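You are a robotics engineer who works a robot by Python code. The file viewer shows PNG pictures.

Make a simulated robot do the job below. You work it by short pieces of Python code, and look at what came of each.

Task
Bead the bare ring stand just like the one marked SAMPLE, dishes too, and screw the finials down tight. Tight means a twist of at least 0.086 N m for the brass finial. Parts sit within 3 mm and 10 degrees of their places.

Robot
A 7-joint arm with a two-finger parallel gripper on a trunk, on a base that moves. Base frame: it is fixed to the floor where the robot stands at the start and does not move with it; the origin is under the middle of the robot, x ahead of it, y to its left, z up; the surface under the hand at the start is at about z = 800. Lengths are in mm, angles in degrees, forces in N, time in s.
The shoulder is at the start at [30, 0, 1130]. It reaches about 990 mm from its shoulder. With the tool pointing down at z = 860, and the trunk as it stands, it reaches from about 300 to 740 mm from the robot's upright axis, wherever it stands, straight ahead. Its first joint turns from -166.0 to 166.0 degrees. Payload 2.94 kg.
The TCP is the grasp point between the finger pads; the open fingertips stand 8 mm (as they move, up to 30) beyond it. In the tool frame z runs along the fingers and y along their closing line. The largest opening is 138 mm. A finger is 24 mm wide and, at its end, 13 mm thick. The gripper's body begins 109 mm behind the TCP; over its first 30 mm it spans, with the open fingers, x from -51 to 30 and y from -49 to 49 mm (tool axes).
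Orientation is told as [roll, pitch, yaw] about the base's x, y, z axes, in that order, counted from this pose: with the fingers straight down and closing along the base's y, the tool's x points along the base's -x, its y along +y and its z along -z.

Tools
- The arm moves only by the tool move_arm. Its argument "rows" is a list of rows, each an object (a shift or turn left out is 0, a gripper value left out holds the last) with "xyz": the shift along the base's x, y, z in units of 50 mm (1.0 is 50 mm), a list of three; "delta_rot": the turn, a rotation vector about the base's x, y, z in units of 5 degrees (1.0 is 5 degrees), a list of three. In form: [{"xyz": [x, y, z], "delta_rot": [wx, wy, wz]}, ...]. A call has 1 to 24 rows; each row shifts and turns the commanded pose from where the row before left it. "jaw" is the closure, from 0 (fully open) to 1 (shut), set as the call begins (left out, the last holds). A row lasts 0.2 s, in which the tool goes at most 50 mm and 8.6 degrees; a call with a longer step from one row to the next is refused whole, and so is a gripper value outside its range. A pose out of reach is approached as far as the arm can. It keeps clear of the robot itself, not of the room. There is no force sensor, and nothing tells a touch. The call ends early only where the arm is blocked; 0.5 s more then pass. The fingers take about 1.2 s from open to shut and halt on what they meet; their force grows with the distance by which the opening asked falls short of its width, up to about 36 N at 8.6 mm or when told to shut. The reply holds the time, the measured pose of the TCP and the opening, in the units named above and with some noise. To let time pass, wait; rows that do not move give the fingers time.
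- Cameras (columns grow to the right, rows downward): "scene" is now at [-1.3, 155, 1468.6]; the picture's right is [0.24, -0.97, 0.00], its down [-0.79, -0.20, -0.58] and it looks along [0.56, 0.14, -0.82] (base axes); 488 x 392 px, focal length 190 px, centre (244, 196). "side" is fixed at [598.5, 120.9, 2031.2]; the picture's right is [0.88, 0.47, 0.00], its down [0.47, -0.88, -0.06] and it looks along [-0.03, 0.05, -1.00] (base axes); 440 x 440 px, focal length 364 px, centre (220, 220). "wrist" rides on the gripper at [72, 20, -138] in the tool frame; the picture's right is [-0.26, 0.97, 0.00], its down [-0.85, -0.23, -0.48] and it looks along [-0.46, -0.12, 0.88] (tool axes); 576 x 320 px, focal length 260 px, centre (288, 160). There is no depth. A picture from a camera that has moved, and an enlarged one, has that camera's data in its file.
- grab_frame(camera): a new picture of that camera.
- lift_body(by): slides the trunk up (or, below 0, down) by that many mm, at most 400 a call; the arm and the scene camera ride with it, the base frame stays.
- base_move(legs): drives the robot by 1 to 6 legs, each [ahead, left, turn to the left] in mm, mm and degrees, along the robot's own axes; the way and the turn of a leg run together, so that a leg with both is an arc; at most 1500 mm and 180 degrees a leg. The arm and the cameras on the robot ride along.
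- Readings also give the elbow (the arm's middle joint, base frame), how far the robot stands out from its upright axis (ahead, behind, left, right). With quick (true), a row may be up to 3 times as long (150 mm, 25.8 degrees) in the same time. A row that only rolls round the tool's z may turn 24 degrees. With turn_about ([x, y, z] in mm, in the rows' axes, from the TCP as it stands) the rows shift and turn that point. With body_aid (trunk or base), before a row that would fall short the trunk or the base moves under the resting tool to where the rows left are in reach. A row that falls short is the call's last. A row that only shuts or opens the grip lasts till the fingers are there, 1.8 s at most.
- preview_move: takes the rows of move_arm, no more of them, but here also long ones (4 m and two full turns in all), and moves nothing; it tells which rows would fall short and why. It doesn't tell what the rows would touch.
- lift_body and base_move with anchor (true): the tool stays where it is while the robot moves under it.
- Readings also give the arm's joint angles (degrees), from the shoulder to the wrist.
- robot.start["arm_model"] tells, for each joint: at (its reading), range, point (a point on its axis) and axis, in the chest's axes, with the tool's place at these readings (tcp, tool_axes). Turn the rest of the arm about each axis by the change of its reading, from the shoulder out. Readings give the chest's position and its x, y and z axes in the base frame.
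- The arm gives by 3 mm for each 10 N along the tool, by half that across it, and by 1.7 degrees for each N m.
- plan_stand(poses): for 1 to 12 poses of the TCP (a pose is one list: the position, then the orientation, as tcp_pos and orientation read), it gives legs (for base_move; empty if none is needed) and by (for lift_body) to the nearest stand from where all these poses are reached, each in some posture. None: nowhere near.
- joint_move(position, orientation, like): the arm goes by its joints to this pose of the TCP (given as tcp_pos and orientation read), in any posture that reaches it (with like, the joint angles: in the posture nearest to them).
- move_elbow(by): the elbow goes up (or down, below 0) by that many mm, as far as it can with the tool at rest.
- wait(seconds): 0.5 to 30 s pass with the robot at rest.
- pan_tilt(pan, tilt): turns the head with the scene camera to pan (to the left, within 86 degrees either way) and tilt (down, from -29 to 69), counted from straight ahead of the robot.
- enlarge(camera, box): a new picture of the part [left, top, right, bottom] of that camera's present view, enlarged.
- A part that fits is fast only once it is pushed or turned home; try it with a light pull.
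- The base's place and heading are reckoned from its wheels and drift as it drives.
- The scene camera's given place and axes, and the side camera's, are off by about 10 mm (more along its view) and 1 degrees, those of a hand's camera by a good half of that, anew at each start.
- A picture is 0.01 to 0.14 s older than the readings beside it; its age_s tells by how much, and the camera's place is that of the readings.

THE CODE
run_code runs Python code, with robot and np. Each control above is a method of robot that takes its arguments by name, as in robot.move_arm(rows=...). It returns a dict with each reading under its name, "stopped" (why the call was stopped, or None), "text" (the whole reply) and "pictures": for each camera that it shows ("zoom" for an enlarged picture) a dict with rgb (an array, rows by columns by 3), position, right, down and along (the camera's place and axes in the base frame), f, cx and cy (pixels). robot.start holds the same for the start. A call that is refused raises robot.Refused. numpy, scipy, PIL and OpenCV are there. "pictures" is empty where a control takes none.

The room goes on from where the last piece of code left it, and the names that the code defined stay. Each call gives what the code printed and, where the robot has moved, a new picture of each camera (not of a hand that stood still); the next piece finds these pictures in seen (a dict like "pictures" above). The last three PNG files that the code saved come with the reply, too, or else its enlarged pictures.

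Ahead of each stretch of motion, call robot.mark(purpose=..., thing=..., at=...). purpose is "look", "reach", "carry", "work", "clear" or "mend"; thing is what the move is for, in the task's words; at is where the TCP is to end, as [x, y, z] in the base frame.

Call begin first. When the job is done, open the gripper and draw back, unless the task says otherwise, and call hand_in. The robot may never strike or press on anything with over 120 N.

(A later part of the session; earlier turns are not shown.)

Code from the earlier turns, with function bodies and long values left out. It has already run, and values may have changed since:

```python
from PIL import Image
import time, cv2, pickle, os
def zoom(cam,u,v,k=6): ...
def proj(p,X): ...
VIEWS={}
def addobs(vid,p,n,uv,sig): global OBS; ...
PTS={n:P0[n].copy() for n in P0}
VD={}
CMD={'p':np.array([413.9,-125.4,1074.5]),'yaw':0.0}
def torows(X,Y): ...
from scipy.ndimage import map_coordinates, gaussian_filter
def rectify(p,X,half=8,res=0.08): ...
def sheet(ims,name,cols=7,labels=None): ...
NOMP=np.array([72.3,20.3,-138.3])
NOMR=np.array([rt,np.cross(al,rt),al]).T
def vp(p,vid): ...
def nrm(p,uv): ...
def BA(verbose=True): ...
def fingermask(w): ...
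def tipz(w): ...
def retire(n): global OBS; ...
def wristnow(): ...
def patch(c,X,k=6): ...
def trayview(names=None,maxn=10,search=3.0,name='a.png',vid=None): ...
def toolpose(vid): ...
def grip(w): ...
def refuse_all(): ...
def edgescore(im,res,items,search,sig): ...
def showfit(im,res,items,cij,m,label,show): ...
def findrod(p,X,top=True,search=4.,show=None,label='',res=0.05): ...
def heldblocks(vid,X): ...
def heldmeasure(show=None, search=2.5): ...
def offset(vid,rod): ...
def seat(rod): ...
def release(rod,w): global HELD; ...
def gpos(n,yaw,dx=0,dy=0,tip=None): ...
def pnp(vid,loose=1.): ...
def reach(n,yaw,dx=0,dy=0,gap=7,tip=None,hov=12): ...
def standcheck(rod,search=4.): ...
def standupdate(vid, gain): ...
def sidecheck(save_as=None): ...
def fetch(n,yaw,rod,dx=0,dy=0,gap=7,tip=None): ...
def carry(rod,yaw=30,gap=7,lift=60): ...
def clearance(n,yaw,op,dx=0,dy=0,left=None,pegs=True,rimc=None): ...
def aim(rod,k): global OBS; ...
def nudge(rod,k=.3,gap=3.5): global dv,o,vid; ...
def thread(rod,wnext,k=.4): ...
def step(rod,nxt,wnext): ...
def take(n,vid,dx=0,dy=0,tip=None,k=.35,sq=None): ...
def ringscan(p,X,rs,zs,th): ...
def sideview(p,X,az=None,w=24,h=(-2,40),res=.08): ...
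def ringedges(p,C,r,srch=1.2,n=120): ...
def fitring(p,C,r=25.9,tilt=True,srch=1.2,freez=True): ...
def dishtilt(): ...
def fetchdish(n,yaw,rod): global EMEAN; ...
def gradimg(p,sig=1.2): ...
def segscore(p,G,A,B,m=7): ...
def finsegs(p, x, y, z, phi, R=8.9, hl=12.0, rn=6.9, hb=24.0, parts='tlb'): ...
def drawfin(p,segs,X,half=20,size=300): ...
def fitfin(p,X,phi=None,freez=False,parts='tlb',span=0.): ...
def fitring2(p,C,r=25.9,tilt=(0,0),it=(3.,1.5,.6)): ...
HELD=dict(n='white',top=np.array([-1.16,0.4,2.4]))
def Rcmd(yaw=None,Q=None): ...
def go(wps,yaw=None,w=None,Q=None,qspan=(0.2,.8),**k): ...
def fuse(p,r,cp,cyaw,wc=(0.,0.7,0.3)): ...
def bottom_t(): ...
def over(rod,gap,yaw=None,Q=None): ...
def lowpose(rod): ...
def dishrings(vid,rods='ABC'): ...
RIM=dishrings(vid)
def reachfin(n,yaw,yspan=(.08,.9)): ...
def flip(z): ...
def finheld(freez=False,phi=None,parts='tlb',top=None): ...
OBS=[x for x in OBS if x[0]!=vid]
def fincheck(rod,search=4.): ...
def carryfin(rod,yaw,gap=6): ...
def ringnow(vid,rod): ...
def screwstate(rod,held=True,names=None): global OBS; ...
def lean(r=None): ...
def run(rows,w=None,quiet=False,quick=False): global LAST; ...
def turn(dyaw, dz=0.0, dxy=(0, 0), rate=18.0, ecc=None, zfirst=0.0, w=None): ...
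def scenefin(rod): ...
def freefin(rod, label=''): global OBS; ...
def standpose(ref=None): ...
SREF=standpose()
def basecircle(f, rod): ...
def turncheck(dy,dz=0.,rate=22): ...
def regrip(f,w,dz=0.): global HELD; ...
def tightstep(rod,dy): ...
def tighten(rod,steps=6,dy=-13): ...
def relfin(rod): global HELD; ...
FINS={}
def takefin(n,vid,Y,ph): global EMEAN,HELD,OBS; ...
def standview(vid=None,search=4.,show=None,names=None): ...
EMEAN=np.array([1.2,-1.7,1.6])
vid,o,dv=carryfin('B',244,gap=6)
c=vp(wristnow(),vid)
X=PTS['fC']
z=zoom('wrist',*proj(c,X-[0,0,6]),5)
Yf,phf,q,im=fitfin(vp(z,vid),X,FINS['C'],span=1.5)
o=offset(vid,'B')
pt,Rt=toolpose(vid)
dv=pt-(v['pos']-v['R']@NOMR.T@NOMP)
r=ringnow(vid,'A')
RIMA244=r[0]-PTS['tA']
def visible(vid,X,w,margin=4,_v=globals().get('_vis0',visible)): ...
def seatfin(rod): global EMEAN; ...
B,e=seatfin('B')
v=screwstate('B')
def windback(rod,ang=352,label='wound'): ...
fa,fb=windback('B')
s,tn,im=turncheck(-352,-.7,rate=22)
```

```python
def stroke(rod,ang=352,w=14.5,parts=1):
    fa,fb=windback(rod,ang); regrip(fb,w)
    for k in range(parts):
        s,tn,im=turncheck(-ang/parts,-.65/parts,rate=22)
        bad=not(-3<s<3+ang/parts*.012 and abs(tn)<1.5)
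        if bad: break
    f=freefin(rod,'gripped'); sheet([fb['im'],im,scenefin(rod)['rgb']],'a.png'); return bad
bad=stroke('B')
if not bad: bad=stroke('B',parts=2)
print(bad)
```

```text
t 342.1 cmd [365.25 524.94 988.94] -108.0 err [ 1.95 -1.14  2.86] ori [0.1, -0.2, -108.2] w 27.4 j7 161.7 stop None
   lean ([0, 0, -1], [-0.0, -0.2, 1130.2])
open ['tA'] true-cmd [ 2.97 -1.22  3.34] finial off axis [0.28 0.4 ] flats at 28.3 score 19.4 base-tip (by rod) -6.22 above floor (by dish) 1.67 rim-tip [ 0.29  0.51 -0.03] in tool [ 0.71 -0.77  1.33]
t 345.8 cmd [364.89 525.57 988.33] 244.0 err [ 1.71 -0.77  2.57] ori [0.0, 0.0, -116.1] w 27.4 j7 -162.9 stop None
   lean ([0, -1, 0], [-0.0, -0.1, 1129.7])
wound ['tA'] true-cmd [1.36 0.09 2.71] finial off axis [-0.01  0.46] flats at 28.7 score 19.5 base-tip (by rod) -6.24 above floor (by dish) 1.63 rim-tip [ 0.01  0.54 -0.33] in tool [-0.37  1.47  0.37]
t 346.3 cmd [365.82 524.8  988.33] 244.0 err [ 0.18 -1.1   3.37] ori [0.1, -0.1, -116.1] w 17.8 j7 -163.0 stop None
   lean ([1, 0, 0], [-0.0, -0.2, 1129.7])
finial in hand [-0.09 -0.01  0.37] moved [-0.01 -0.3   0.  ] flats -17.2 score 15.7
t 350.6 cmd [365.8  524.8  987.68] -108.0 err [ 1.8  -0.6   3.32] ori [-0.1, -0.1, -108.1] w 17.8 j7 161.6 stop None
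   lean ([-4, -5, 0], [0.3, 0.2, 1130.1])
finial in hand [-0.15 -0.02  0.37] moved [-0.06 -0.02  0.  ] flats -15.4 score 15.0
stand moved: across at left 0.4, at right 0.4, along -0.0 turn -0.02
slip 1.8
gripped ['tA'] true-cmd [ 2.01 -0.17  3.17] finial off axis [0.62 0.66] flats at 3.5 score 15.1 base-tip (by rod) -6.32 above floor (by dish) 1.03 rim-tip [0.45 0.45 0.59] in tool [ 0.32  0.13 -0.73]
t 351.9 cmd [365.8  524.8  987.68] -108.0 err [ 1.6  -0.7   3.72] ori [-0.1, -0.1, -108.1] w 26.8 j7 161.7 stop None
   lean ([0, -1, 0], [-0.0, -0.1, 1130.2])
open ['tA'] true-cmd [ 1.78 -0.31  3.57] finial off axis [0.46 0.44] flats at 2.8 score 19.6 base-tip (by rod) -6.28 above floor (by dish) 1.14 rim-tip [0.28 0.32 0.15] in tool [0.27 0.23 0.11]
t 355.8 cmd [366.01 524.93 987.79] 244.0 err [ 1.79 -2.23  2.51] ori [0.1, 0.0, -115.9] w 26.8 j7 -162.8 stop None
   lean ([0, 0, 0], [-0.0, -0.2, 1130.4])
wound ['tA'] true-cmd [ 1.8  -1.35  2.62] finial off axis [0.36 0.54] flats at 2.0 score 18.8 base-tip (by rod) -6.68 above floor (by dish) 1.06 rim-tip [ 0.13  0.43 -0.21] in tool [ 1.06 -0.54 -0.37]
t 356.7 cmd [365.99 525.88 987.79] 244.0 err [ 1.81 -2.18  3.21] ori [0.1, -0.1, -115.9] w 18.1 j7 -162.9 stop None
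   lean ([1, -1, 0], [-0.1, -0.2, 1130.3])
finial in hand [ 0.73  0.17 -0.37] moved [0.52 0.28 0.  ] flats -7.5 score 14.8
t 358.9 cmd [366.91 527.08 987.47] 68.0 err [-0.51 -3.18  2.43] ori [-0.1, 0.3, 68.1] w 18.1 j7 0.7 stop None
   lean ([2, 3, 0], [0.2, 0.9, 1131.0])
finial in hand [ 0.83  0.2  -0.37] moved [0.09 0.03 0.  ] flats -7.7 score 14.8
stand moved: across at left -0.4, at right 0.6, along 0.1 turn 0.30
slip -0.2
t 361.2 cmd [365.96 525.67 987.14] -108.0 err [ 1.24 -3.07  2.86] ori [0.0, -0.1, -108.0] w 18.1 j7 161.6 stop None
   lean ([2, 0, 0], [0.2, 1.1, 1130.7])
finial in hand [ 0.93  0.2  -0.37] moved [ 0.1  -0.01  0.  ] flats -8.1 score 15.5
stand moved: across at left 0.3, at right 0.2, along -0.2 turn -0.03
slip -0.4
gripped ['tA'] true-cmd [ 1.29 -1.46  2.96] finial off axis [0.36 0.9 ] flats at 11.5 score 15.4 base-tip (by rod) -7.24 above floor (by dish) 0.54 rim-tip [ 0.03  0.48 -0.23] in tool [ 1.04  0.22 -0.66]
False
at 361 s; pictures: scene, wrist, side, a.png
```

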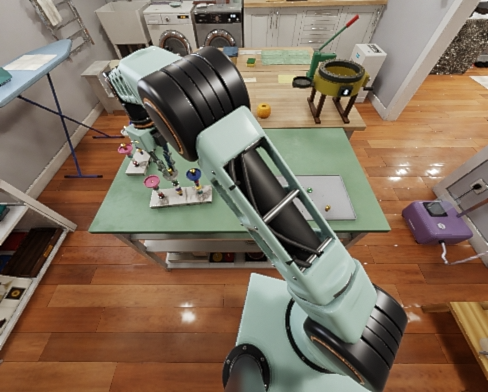

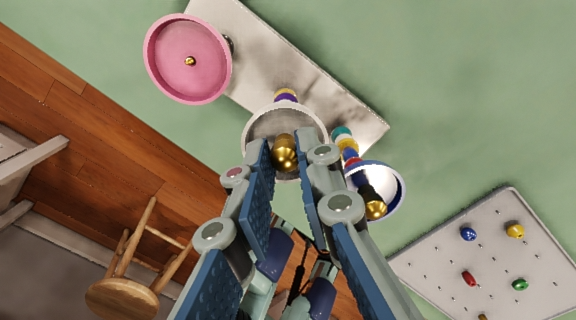

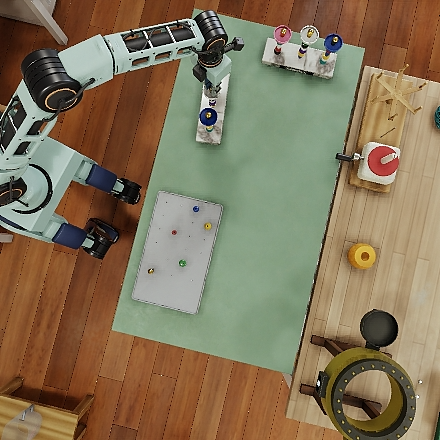

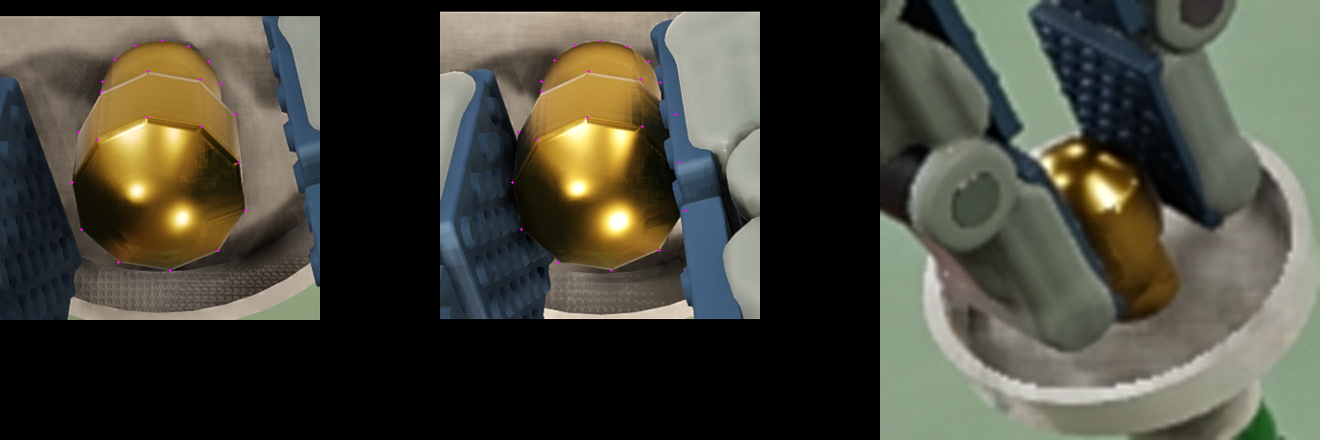

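```python
bad=stroke('B',w=15.2,parts=4); print(bad,CMD['yaw'])
```

```text
t 361.7 cmd [365.96 525.67 987.14] -108.0 err [ 2.44 -2.07  3.76] ori [0.0, 0.0, -108.1] w 27.2 j7 161.7 stop None
   lean ([0, 0, 0], [0.4, 1.1, 1130.7])
open ['tA'] true-cmd [ 2.64 -1.1   3.78] finial off axis [0.38 0.84] flats at 10.2 score 20.3 base-tip (by rod) -7.51 above floor (by dish) 0.55 rim-tip [ 0.01  0.45 -0.57] in tool [ 0.23 -0.92  0.51]
t 365.3 cmd [365.4  526.02 987.02] 244.0 err [ 2.5  -0.72  4.48] ori [0.0, -0.1, -115.8] w 27.2 j7 -163.0 stop None
   lean ([0, -1, 0], [0.3, 0.1, 1129.8])
wound ['tA'] true-cmd [ 2.44 -0.59  4.34] finial off axis [0.62 0.72] flats at 10.8 score 20.4 base-tip (by rod) -7.44 above floor (by dish) 0.56 rim-tip [ 0.19  0.41 -0.42] in tool [-0.35  0.4   0.79]
t 365.9 cmd [365.4  526.02 987.02] 244.0 err [ 2.7  -0.82  4.38] ori [0.0, -0.1, -115.8] w 18.1 j7 -163.0 stop None
   lean ([0, 0, 0], [0.3, 0.0, 1129.8])
finial in hand [-0.52  0.15  0.79] moved [-0.17 -0.25  0.  ] flats 0.2 score 15.1
t 367.4 cmd [365.84 525.42 986.85] 156.0 err [ 1.46 -2.12  4.55] ori [-0.1, -0.3, 156.0] w 18.1 j7 -79.9 stop None
   lean ([-1, 1, 0], [-0.2, 0.7, 1129.9])
finial in hand [0.72 0.17 0.79] moved [1.24 0.03 0.  ] flats 6.6 score 14.3
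stand moved: across at left 0.2, at right 0.4, along -0.0 turn 0.05
slip 6.4
gripped ['fC'] true-cmd [ 1.8  -1.45  4.74] finial off axis [ 0.8 -0.7] flats at 0.6 score 14.2 base-tip (by rod) -7.37 above floor (by dish) -0.01 rim-tip [ 0.29 -0.02 -0.13] in tool [0.71 0.17 0.74]
True 155.99999999999977
at 367 s; pictures: scene, wrist, side, a.png
```

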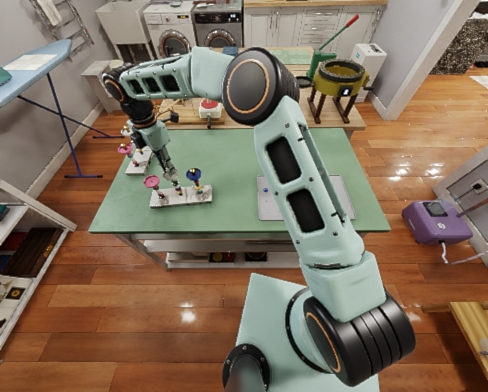

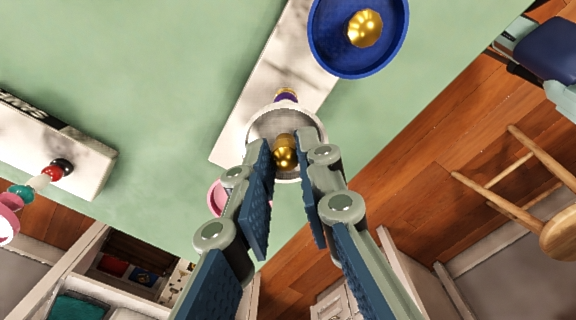

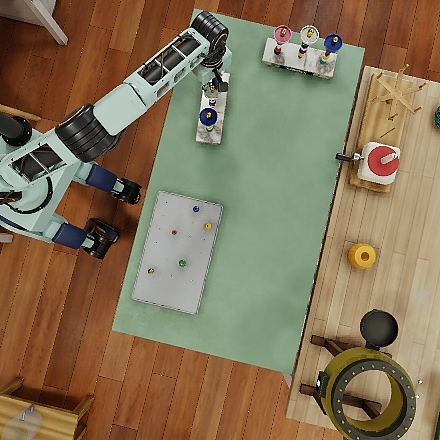

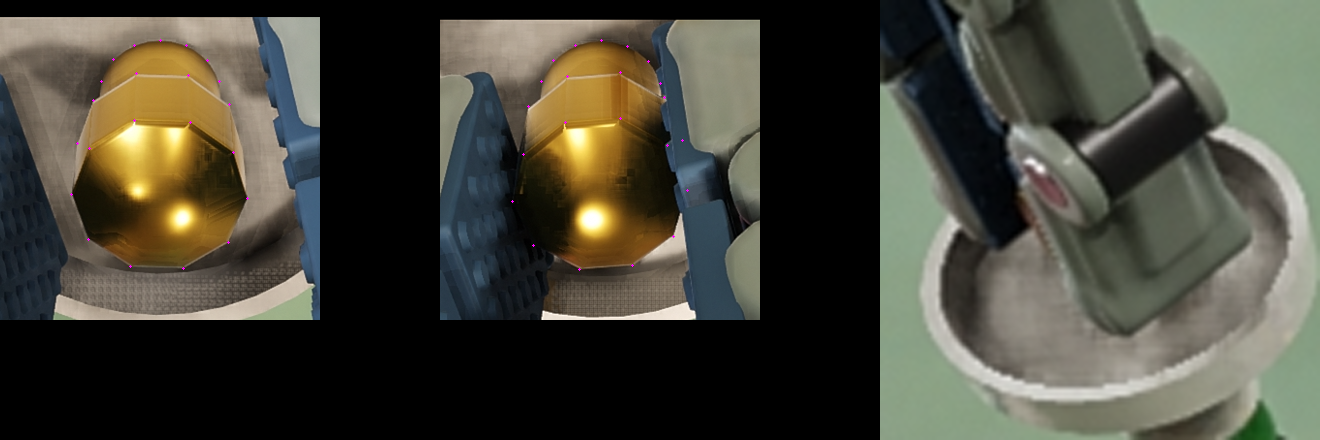

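```python
def tighten(rod,plan_=(-22,-13,-13,-13,-13,-13)):
    s0=standpose(SREF); t0=np.degrees((s0[1]-s0[0])/185); tot=0
    for k,dy in enumerate(plan_):
        r0=HELD['rel']; turn(dy,rate=7.5); new,rel,im=finheld(); HELD['top']=new; HELD['rel']=rel
        s=standpose(SREF); tn=np.degrees((s[1]-s[0])/185)-t0; slip=(rel-r0+8)%36-8; tot+=-dy-slip
        print('step',k,'slip %.1f'%slip,'finial turned %.0f'%tot,'stand %.2f'%tn,'wrist lag %.1f'%((LAST['orientation'][2]-CMD['yaw']+180)%360-180))
        if slip>abs(dy)*.4 or abs(tn)>1.2: break
    sheet([im,scenefin(rod)['rgb']],'a.png')
grip(9.5); new,rel,im=finheld(); HELD['top']=new; HELD['rel']=rel
tighten('B',(-15,-13,-13,-13,-13,-13))
```

```text
t 367.9 cmd [365.84 525.42 986.85] 156.0 err [ 1.46 -2.12  4.45] ori [-0.1, -0.2, 156.0] w 18.1 j7 -79.9 stop None
   lean ([0, 0, 0], [-0.3, 0.7, 1129.9])
finial in hand [ 0.37 -0.66  0.79] moved [-0.36 -0.84  0.  ] flats 9.4 score 10.7
stand moved: across at left -0.0, at right 0.4, along -0.0 turn 0.12
t 368.8 cmd [365.74 525.59 986.85] 141.0 err [ 1.56 -2.29  4.45] ori [-0.2, -0.1, 141.4] w 18.1 j7 -66.4 stop None
   lean ([0, 0, 0], [-0.3, 0.7, 1129.9])
finial in hand [0.71 0.11 0.79] moved [0.35 0.78 0.  ] flats 6.3 score 14.6
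stand moved: across at left -0.1, at right -0.1, along 0.2 turn 0.00
step 0 slip -3.1 finial turned 18 stand -0.12 wrist lag 0.4
t 369.8 cmd [365.87 525.69 986.85] 128.0 err [ 1.33 -2.09  4.45] ori [0.0, -0.1, 128.4] w 18.1 j7 -54.5 stop None
   lean ([0, 0, 0], [-0.3, 0.7, 1129.9])
finial in hand [0.99 0.09 0.79] moved [ 0.27 -0.02  0.  ] flats 11.7 score 14.9
stand moved: across at left -0.1, at right 0.2, along 0.1 turn 0.09
step 1 slip 5.4 finial turned 26 stand -0.04 wrist lag 0.4
at 370 s; pictures: scene, wrist, side, a.png
```

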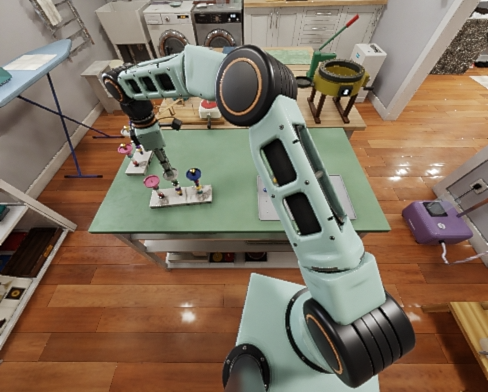

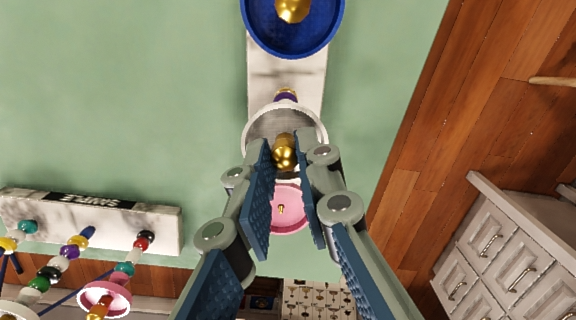

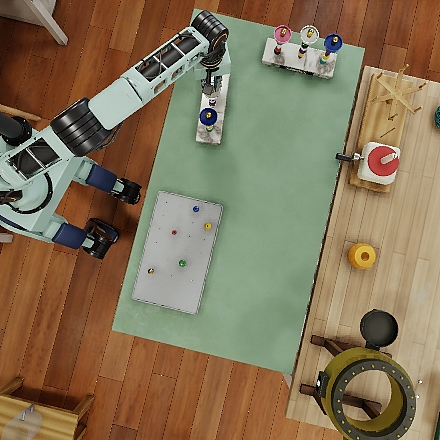

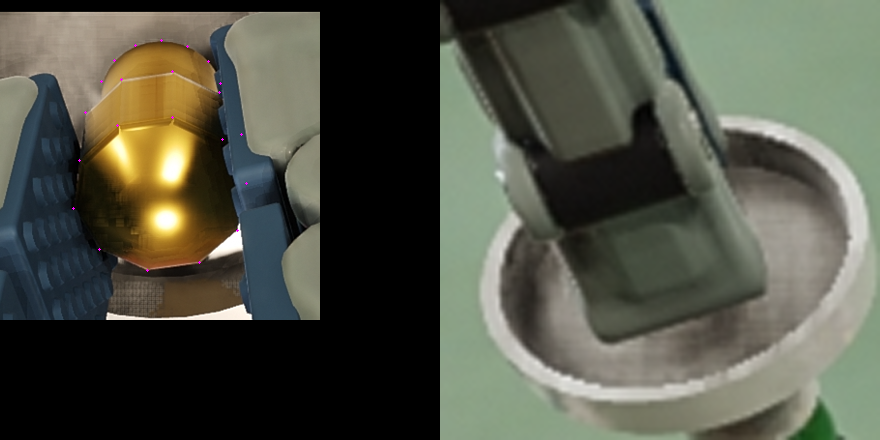

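```python
tighten('B',(-13,-13))
f=relfin('B')
```

```text
stand moved: across at left 0.3, at right 0.1, along 0.2 turn -0.06
t 370.6 cmd [366.07 525.79 986.85] 115.0 err [ 1.53 -2.49  4.35] ori [0.2, -0.2, 115.6] w 18.1 j7 -43.0 stop None
   lean ([2, 1, 0], [-0.5, 0.6, 1129.9])
finial in hand [0.53 0.14 0.79] moved [-0.46  0.05  0.  ] flats -17.5 score 14.2
stand moved: across at left 0.5, at right 0.8, along -0.1 turn 0.10
step 0 slip 6.8 finial turned 6 stand 0.16 wrist lag 0.6
t 371.3 cmd [366.07 525.79 986.85] 115.0 err [ 1.83 -1.99  4.45] ori [-0.2, -0.2, 114.9] w 26.4 j7 -42.1 stop None
   lean ([1, 0, 0], [-0.3, 0.7, 1129.9])
wrist sprang back by -0.7
done ['tA'] true-cmd [ 2.18 -2.25  4.63] finial off axis [ 0.19 -1.26] flats at 7.4 score 22.3 base-tip (by rod) -7.96 above floor (by dish) -0.26 rim-tip [ 0.21 -0.28 -0.34] in tool [0.24 0.83 0.84]
at 371 s; pictures: scene, wrist, side, a.png
```

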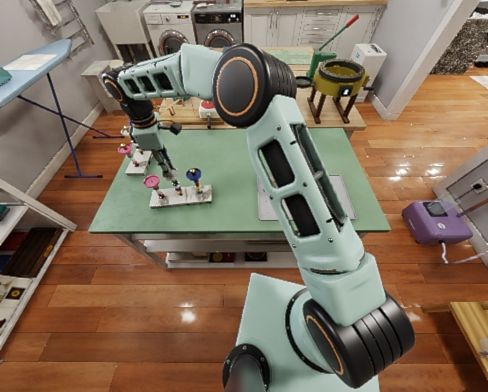

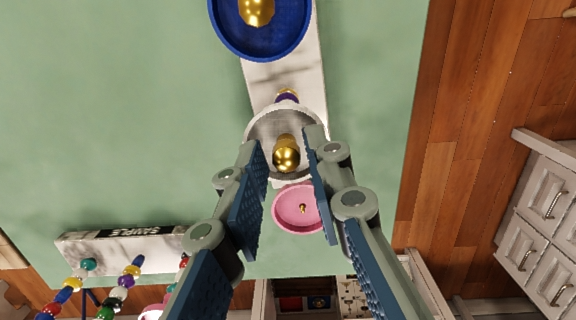

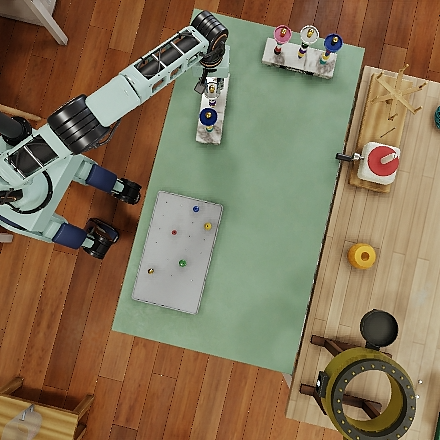

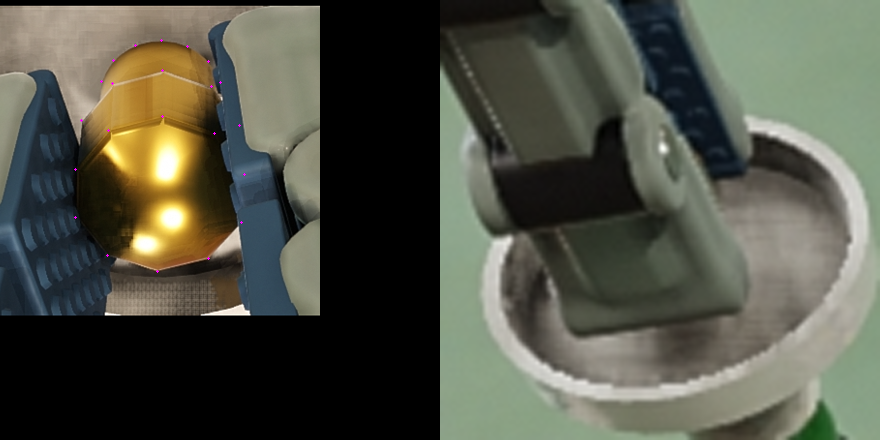

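```python
CMD['p']=CMD['p']+[1.9,-2.1,4.5]; EMEAN=np.zeros(3)
Mx,out=sidecheck(); FIN='fin3'
vid,Y,ph=reachfin(FIN,122.4,yspan=(.1,.9))
assert np.linalg.norm(Y-PTS[FIN])<2
takefin(FIN,vid,Y,ph); SKIP='A'
h=over('A',6,246); d=(h+[0,0,60]-CMD['p'])/50
print(robot.preview_move(rows=[{'xyz':(d/8).tolist(),'delta_rot':[0,0,(246-CMD['yaw'])/40]}]*8+[{'xyz':[0,0,-1.45]}]+[{'delta_rot':[0,0,-348/5/12]}]*12)['text'])
```

```text
changed on the tray: {}
t 375.5 cmd [444.43 -68.93 870.98] 122.4 err [ 0.07  2.13 -0.88] ori [0.1, -0.3, 122.2] w 26.4 j7 -107.6 stop None
   lean ([1, 0, 0], [0.7, 0.9, 1130.9])
pnp [0.2]
fin3 seen-map [0.05 0.12 0.  ] phi 32.05324637236309 score 21.30949965842454 true-cmd [-0.    2.46 -0.58]
t 376.7 cmd [444.48 -70.66 845.92] 122.1 err [-0.18  0.26 -0.02] ori [0.1, -0.2, 122.2] w 26.4 j7 -105.8 stop None
   lean ([0, -1, 0], [0.7, 0.9, 1130.9])
t 377.5 cmd [444.48 -70.66 845.92] 122.1 err [-0.18  0.06 -0.22] ori [0.1, -0.2, 122.2] w 18.4 j7 -105.8 stop None
   lean ([0, 0, 0], [0.7, 0.9, 1130.8])
pnp [0.2] true-cmd [-0.02  1.07  0.1 ] tip above tray 14.0
finial in hand [-0.58 -0.04  2.74] moved [0.07 0.4  0.  ] flats 0.9 score 16.1
every row is in reach
at 378 s; pictures: scene, wrist, side, a.png
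```

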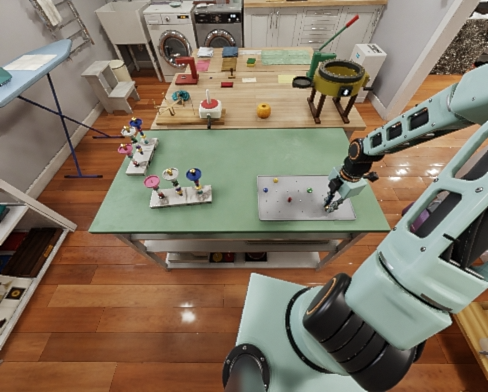

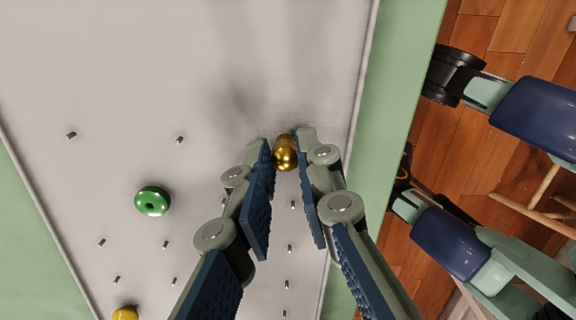

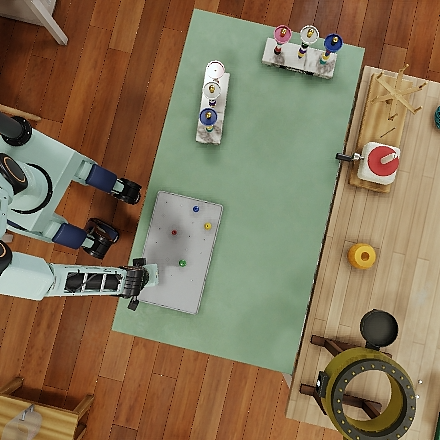

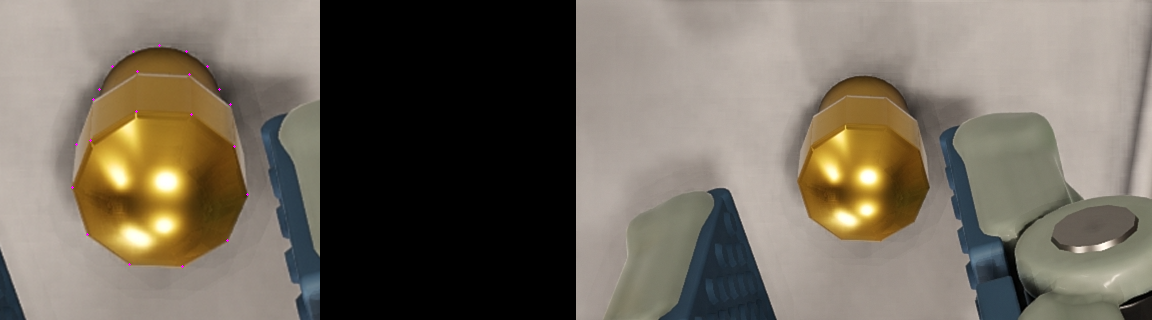

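```python
EMEAN=np.array([0.3,0.6,0.])
vid,o,dv=carryfin('A',246,gap=7)
r=ringnow(vid,'A'); print('rim-tip',r[0]-PTS['tA'],'earlier',RIMA244,RIM['A'],r[1],r[2]); sheet([scenefin('A')['rgb']],'c.png')
```

```text
t 382.6 cmd [339.9  599.74 976.21] 246.0 err [-1.3   0.76  0.69] ori [-0.1, 0.0, -113.9] w 18.4 j7 -167.1 stop None
   lean ([0, 0, 0], [0.4, -0.5, 1130.8])
[-45.6, 66.7, 53.4, 42.9, -47.6, 85.3, -167.1]
finial in hand [-0.61 -0.03  2.74] moved [-0.03  0.    0.  ] flats 0.2 score 15.1
['fC', 'fB'] [0.2 0.1] vision-reading [ 0.63  1.29 -0.17] yaw 0.04
true-cmd [-0.7   2.42  0.32] true-reading [ 0.6   1.66 -0.37] tip - hole [ 1.05 -1.82 -7.32]
rim-tip [0.2  0.08 0.34] earlier [ 0.21 -0.49 -0.51] [-0.36 -0.88 -0.17] [0.07 0.02] (79, 69)
at 383 s; pictures: scene, wrist, side, b.png, a.png, c.png
```

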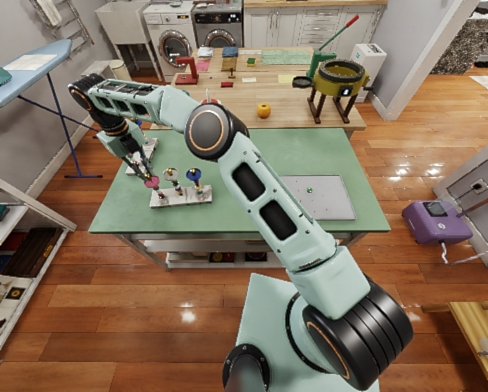

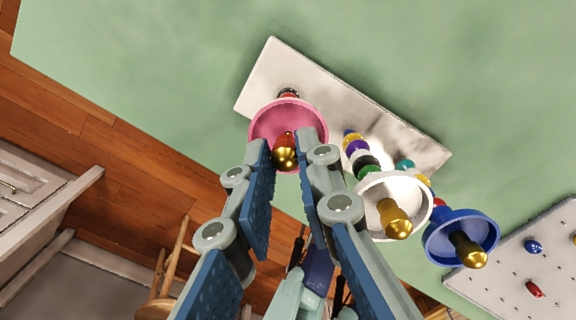

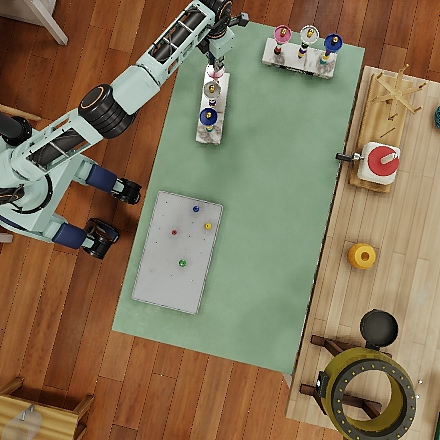

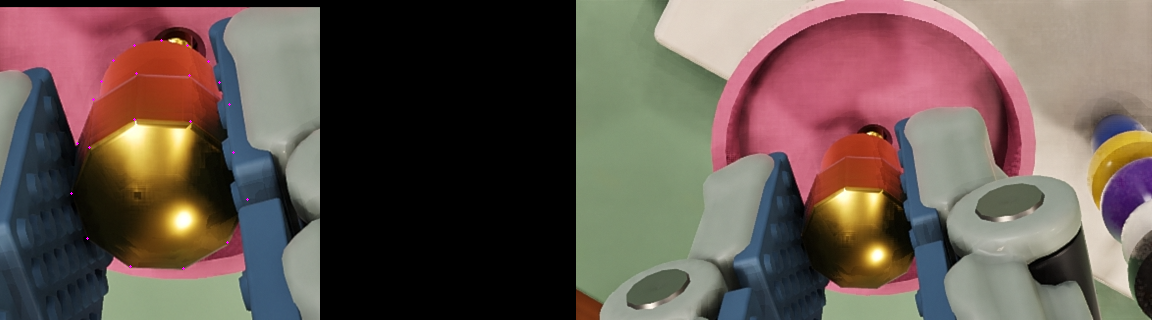

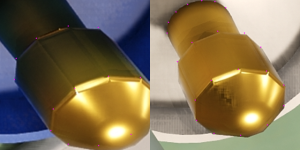

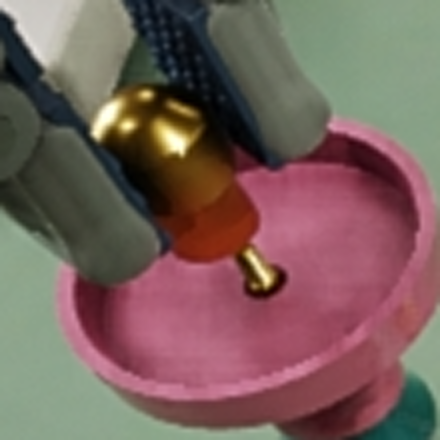

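```python
OBS=[x for x in OBS if x[0]!=vid]
d=np.array([o[0]*.75,o[1]*.75,o[2]+3.5]); run([{'xyz':(d/100).tolist()}]*2)
vid,o,dv=fincheck('A'); r=ringnow(vid,'A'); print('rim-tip',r[0]-PTS['tA'],r[1],r[2]); sheet([scenefin('A')['rgb']],'c.png')
```

```text
t 383.3 cmd [340.68 598.37 972.38] 246.0 err [0.12 1.53 0.12] ori [-0.1, 0.0, -113.9] w 18.4 j7 -167.0 stop None
   lean ([-1, 0, 0], [0.5, -0.5, 1130.8])
finial in hand [-0.57 -0.06  2.74] moved [ 0.04 -0.02  0.  ] flats -0.1 score 14.7
['fC', 'fB'] [0.1 0.1] vision-reading [ 0.03 -0.    0.04] yaw 0.05
true-cmd [-0.02  1.68 -0.06] true-reading [-0.14  0.16 -0.17] tip - hole [-0.42  0.25 -3.12]
rim-tip [ 0.1  -0.45 -0.33] [0.24 0.01] (82, 71)
at 383 s; pictures: scene, wrist, side, b.png, a.png, c.png
```

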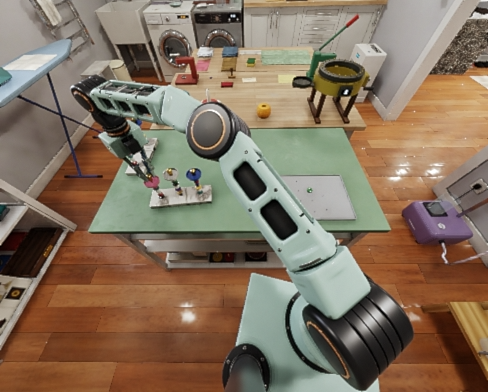

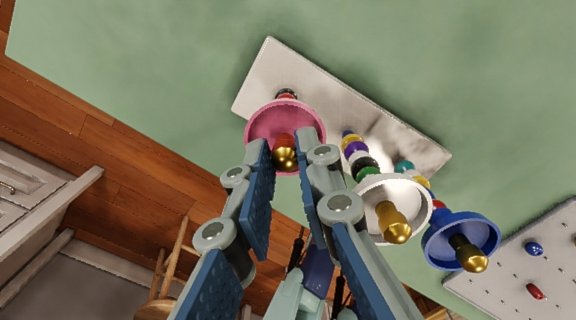

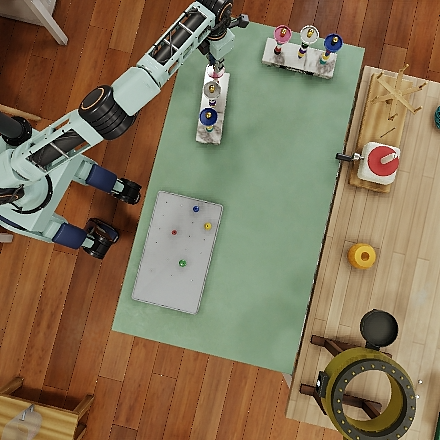

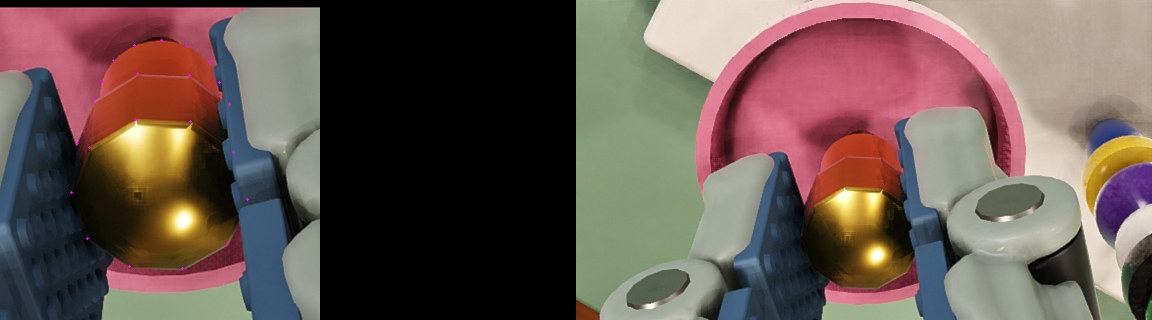

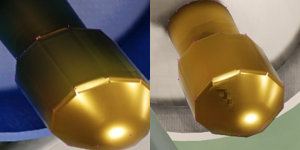

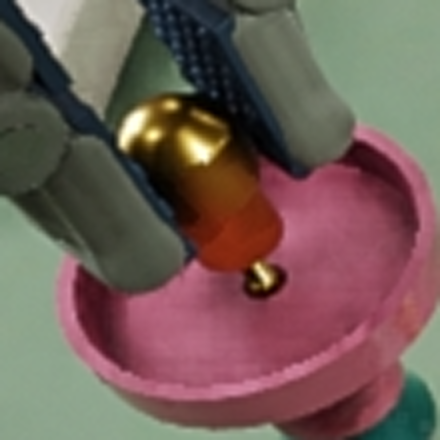

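```python
EMEAN=np.array([-0.1,1.7,0.])
B,e=seatfin('A')
turn(-344,dz=-.6,zfirst=-.8,dxy=-.4*B[:2],rate=21)
v=screwstate('A'); print(LAST['joint angles']); standpose(SREF)
```

```text
t 384.5 cmd [340.27 598.63 964.06] 246.0 err [-0.77 -0.33  0.24] ori [-0.1, 0.1, -113.9] w 18.4 j7 -166.5 stop None
   lean ([-1, 1, 0], [0.5, -0.5, 1130.8])
finial in hand [-0.42  0.01  2.74] moved [0.16 0.07 0.  ] flats 0.8 score 15.1
['fC', 'fB'] [0.5 0.4] vision-reading [0.3  0.53 0.14] turn of view 0.06 true-cmd [-0.13  0.94  0.43] rim-tip [-0.01 -1.06 -0.74] [-0.12  0.12] (74, 67)
base - tip [ 0.04 -0.59 -4.72] base above floor 2.82 tool [  -0.07    0.1  -113.81] flats at 13.0
t 388.5 cmd [340.14 598.89 962.66] -98.0 err [-1.24  0.01  2.04] ori [0.0, 0.2, -98.0] w 18.4 j7 161.5 stop None
   lean ([3, 3, 1], [-0.4, -0.1, 1128.8])
finial in hand [-0.56 -0.03  2.74] moved [-0.14 -0.04  0.  ] flats 0.1 score 15.4
[] None vision-reading [0. 0. 0.] turn of view 0.00 true-cmd [-1.05  0.42  2.  ] rim-tip [-0.96 -1.36  0.47] [ 0.12 -0.06] (78, 68)
base - tip [-0.93 -0.98 -4.54] base above floor 1.78 tool [  0.01   0.17 -97.91] flats at 28.2
[-61.6, 58.8, 2.6, 44.9, -2.2, 76.2, 161.5]
stand moved: across at left 1.5, at right 6.9, along 0.5 turn 1.69
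at 388 s; pictures: scene, wrist, side, a.png
```

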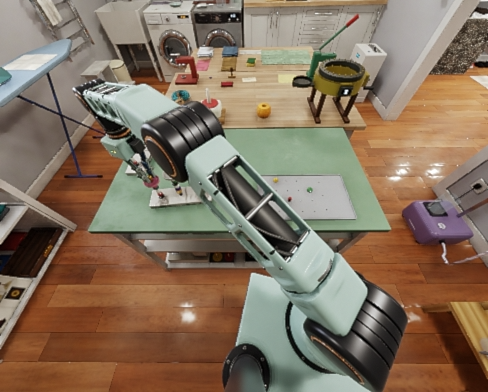

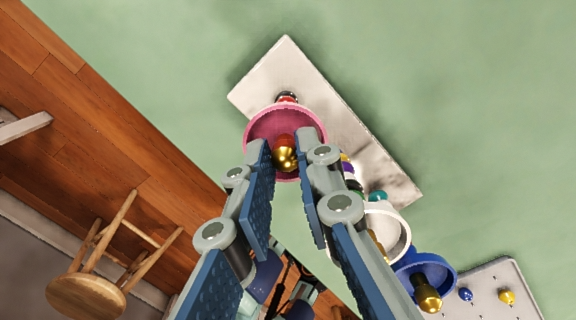

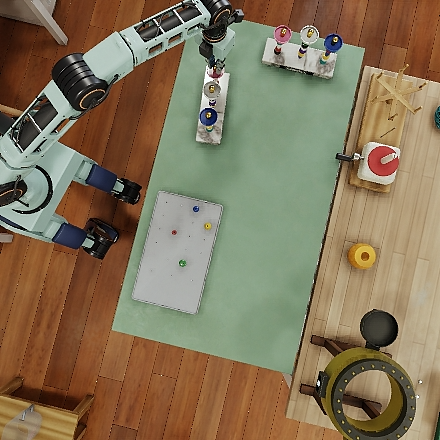

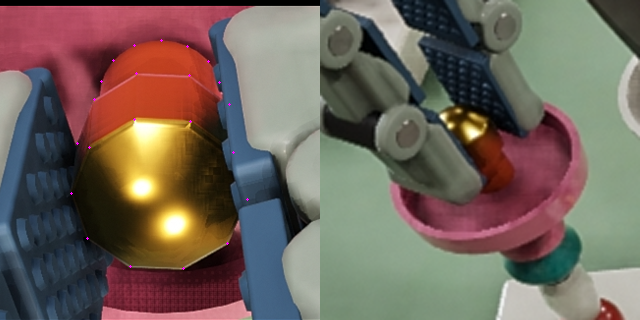

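```python
def sidemask():
    z=vp(zoom('side',210,120,6),'d0'); C=PTS['bC'].copy(); g=rectify(z,C,70,.4).astype(np.float32)
    return cv2.GaussianBlur(np.clip((g[...,1]-.5*(g[...,0]+g[...,2]))/20,0,1),(0,0),1.5)
SM0=sidemask(); E_=(PTS['bA']-PTS['bC'])[:2]; E_/=np.linalg.norm(E_); N_=np.array([E_[1],-E_[0]])
def standpose(ref=None):
    m=sidemask(); out=[]
    def prof(m,P,d,t):
        s=np.arange(-14,14,.2); Q=P+s[:,None,None]*d+np.linspace(-7,7,15)[None,:,None]*t; return map_coordinates(m,[(70-Q[...,1])/.4,(70+Q[...,0])/.4],order=1).mean(1)
    f=lambda a:(np.arange(len(a)-1)*np.abs(np.diff(a))**3).sum()/(np.abs(np.diff(a))**3).sum()*.2
    for P,d,t in [(39*N_-22*E_,N_,E_),(-39*N_-22*E_,N_,E_)]: out.append(f(prof(m,P,d,t))-f(prof(SM0,P,d,t)))
    print('far end of the stand moved %.1f, %.1f'%tuple(out)); return [0.,float(np.mean(out))]
Image.fromarray((SM0*255).astype(np.uint8)).save('b.png')
bad=stroke('A',344)
if not bad: bad=stroke('A',344)
print(bad)
```

```text
t 389.0 cmd [340.14 598.89 962.66] -98.0 err [ 1.16 -0.69  1.14] ori [0.0, 0.2, -98.0] w 26.8 j7 161.4 stop None
   lean ([1, 1, -1], [-0.1, 0.1, 1128.8])
open [] true-cmd [ 1.3  -0.46  1.06] finial off axis [-0.1  -2.16] flats at 27.5 score 17.8 base-tip (by rod) -1.34 above floor (by dish) 1.10 rim-tip [-0.13 -2.39  0.34] in tool [-0.99 -1.49  2.21]
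t 392.9 cmd [339.01 598.36 961.51] 246.0 err [-1.11 -0.26  1.19] ori [0.0, -0.2, -114.0] w 26.8 j7 -165.8 stop None
   lean ([0, 0, 0], [0.0, 0.5, 1132.5])
wound ['fC'] true-cmd [-0.39  1.43  0.96] finial off axis [-0.15  0.41] flats at 28.0 score 18.0 base-tip (by rod) -5.21 above floor (by dish) 1.05 rim-tip [-0.15  0.1   0.51] in tool [0.88 0.88 0.79]
t 394.0 cmd [339.94 598.71 961.51] 246.0 err [0.36 0.19 0.09] ori [-0.1, -0.3, -113.9] w 17.9 j7 -166.2 stop None
   lean ([2, 1, 0], [-0.2, 0.4, 1132.5])
finial in hand [ 0.27 -0.11  0.79] moved [ 0.09 -0.28  0.  ] flats 16.5 score 15.9
t 397.8 cmd [340.02 598.72 960.86] -98.0 err [ 0.38 -1.32  0.24] ori [-0.2, 0.2, -98.3] w 17.9 j7 161.9 stop None
   lean ([-1, 0, 0], [1.0, 0.4, 1130.5])
finial in hand [-0.26 -0.21  0.79] moved [-0.53 -0.1   0.  ] flats 16.1 score 14.3
far end of the stand moved 0.0, 0.0
slip -0.4
gripped [] true-cmd [ 0.33 -0.97  0.46] finial off axis [ 0.46 -1.6 ] flats at 7.1 score 15.5 base-tip (by rod) -2.69 above floor (by dish) 0.62 rim-tip [ 0.39 -2.1   0.32] in tool [ 0.46 -0.04 -0.16]
t 398.3 cmd [340.02 598.72 960.86] -98.0 err [ 0.18 -1.32  0.34] ori [-0.1, -0.2, -98.4] w 26.9 j7 162.1 stop None
   lean ([0, 1, 0], [0.9, 0.3, 1130.5])
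open [] true-cmd [-0.14 -1.04  0.48] finial off axis [ 0.21 -1.72] flats at 8.3 score 19.0 base-tip (by rod) -2.52 above floor (by dish) 0.69 rim-tip [ 0.06 -2.14  0.12] in tool [0.45 0.19 0.05]
t 402.0 cmd [340.2  599.02 961.01] 246.0 err [0.4  1.38 1.99] ori [-0.1, -0.1, -113.9] w 26.9 j7 -166.2 stop None
   lean ([0, 0, 0], [-0.1, 0.7, 1128.7])
wound ['fC'] true-cmd [0.11 2.6  1.63] finial off axis [0.09 0.9 ] flats at 7.8 score 18.4 base-tip (by rod) -6.01 above floor (by dish) 0.68 rim-tip [-0.07  0.44  0.63] in tool [-0.94  0.1   0.84]
t 402.5 cmd [340.2  599.02 961.01] 246.0 err [0.5  1.38 1.79] ori [-0.1, -0.1, -113.9] w 18.4 j7 -166.2 stop None
   lean ([-1, -1, 0], [-0.1, 0.8, 1128.7])
finial in hand [-1.13 -0.    0.84] moved [-0.19 -0.1   0.  ] flats -5.3 score 15.2
t 406.3 cmd [339.9  599.11 960.36] -98.0 err [0.5  0.99 0.54] ori [0.0, 0.4, -98.4] w 18.4 j7 162.6 stop None
   lean ([-2, -4, 1], [0.8, 0.9, 1127.8])
finial in hand [-1.06 -0.01  0.84] moved [ 0.07 -0.    0.  ] flats -4.4 score 14.9
far end of the stand moved 0.1, -0.0
slip 0.9
gripped [] true-cmd [0.52 1.38 0.54] finial off axis [0.57 0.08] flats at 23.0 score 15.8 base-tip (by rod) -6.06 above floor (by dish) -0.02 rim-tip [ 0.29 -0.72 -0.2 ] in tool [-0.57  0.16 -0.07]
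False
at 406 s; pictures: scene, wrist, side, b.png, a.png
```

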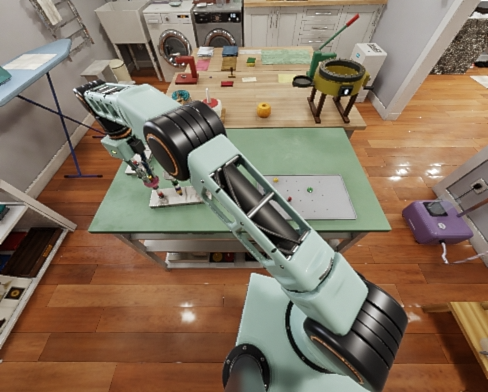

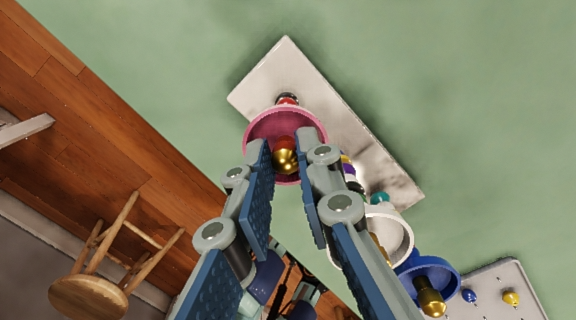

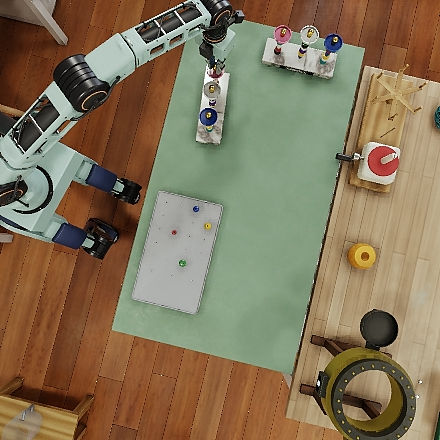

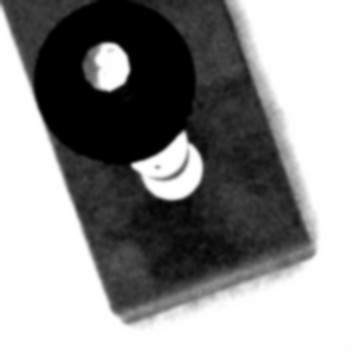

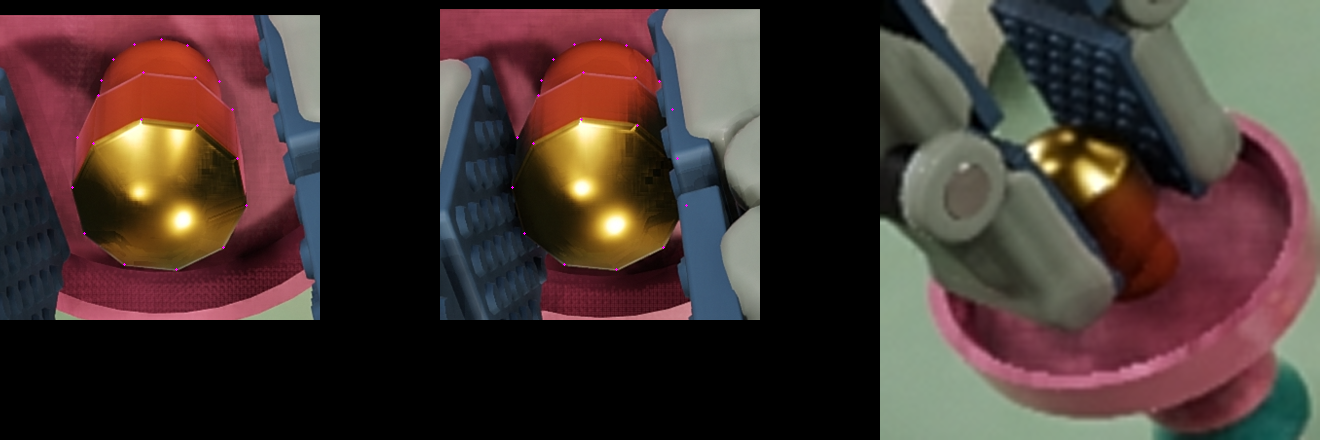

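```python
bad=stroke('A',344,w=15.0,parts=2); print(bad,CMD['yaw'])
if not bad: bad=stroke('A',344,w=15.2,parts=4); print(bad,CMD['yaw'])
```

```text
t 406.8 cmd [339.9  599.11 960.36] -98.0 err [ 0.7  -0.11  2.14] ori [0.0, -0.1, -98.2] w 27.3 j7 162.5 stop None
   lean ([0, 1, -1], [0.7, 0.4, 1127.9])
open [] true-cmd [0.48 0.35 1.68] finial off axis [ 0.09 -0.33] flats at 23.6 score 19.0 base-tip (by rod) -4.70 above floor (by dish) 0.01 rim-tip [-0.17 -1.12  0.13] in tool [-0.01 -0.37  0.75]
t 410.4 cmd [339.64 599.13 960.09] 246.0 err [-0.24 -0.13  2.51] ori [0.0, -0.2, -113.9] w 27.3 j7 -166.6 stop None
   lean ([0, 1, 0], [-0.1, -0.9, 1128.9])
wound ['fC'] true-cmd [-0.32  1.15  1.91] finial off axis [0.15 0.23] flats at 23.7 score 18.8 base-tip (by rod) -5.81 above floor (by dish) 0.13 rim-tip [-0.24 -0.43 -0.02] in tool [0.09 0.79 0.86]
t 410.9 cmd [339.64 599.13 960.09] 246.0 err [0.26 1.27 1.71] ori [0.2, -0.1, -114.3] w 17.9 j7 -166.2 stop None
   lean ([-2, -1, -1], [0.1, -0.7, 1128.9])
finial in hand [-0.87  0.05  0.86] moved [-0.96 -0.74  0.  ] flats 12.5 score 15.5
t 413.1 cmd [339.15 597.47 959.77] 74.0 err [0.35 0.43 1.03] ori [0.0, 0.0, 73.5] w 17.9 j7 0.1 stop None
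   lean ([-5, -2, -1], [0.7, 0.4, 1131.1])
finial in hand [-0.8  -0.06  0.86] moved [ 0.06 -0.11  0.  ] flats 13.4 score 13.7
far end of the stand moved 0.1, -0.0
slip 1.0
t 415.8 cmd [339.6  599.01 959.44] -98.0 err [1.7  1.69 1.66] ori [-0.2, -0.2, -98.3] w 17.9 j7 162.1 stop None
   lean ([-5, -8, 0], [0.8, 0.9, 1130.6])
finial in hand [-0.82  0.05  0.86] moved [-0.01  0.11  0.  ] flats 13.9 score 16.0
far end of the stand moved -0.1, -0.0
slip 0.4
gripped [] true-cmd [1.05 1.67 1.54] finial off axis [0.9  0.59] flats at 5.9 score 16.6 base-tip (by rod) -6.75 above floor (by dish) -0.63 rim-tip [ 0.49 -0.54  0.17] in tool [-0.25  0.21 -0.35]
False -98.0
t 417.0 cmd [339.6  599.01 959.44] -98.0 err [-0.6  -0.71  1.86] ori [-0.2, -0.2, -98.3] w 27.2 j7 162.1 stop None
   lean ([0, 0, 0], [0.3, 0.2, 1130.7])
open [] true-cmd [-0.58 -0.47  2.32] finial off axis [ 0.06 -0.42] flats at 4.6 score 20.8 base-tip (by rod) -4.98 above floor (by dish) -0.60 rim-tip [-0.38 -1.48 -0.34] in tool [0.99 0.84 0.93]
t 420.6 cmd [340.27 599.61 959.07] 246.0 err [-0.87 -1.21  3.33] ori [0.1, -0.2, -114.2] w 27.2 j7 -166.6 stop None
   lean ([0, 0, 0], [0.1, -0.8, 1128.8])
wound ['fC'] true-cmd [-0.56  0.34  2.99] finial off axis [0.41 0.26] flats at 4.6 score 20.1 base-tip (by rod) -5.97 above floor (by dish) -0.54 rim-tip [-0.18 -0.71  0.16] in tool [0.37 0.51 0.72]
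t 421.1 cmd [340.27 599.61 959.07] 246.0 err [-0.67 -1.31  3.33] ori [0.1, -0.2, -114.1] w 18.0 j7 -166.6 stop None
   lean ([0, 0, 0], [0.1, -0.8, 1128.8])
finial in hand [0.47 0.25 0.72] moved [ 0.1  -0.26  0.  ] flats -6.5 score 15.2
t 422.5 cmd [340.34 600.34 958.9 ] 160.0 err [-1.24 -1.94  2.7 ] ori [0.3, 0.2, 159.7] w 18.0 j7 -83.0 stop None
   lean ([1, 3, 0], [0.4, -0.5, 1130.3])
finial in hand [1.38 0.16 0.72] moved [ 0.91 -0.09  0.  ] flats 15.1 score 13.9
far end of the stand moved 0.1, -0.0
slip -14.4
gripped ['fB'] true-cmd [-0.91 -0.57  2.78] finial off axis [ 0.79 -0.78] flats at 12.8 score 14.2 base-tip (by rod) -7.44 above floor (by dish) 0.32 rim-tip [ 0.05 -0.71 -0.09] in tool [1.46 0.23 0.61]
True 160.0
at 422 s; pictures: scene, wrist, side, a.png
```

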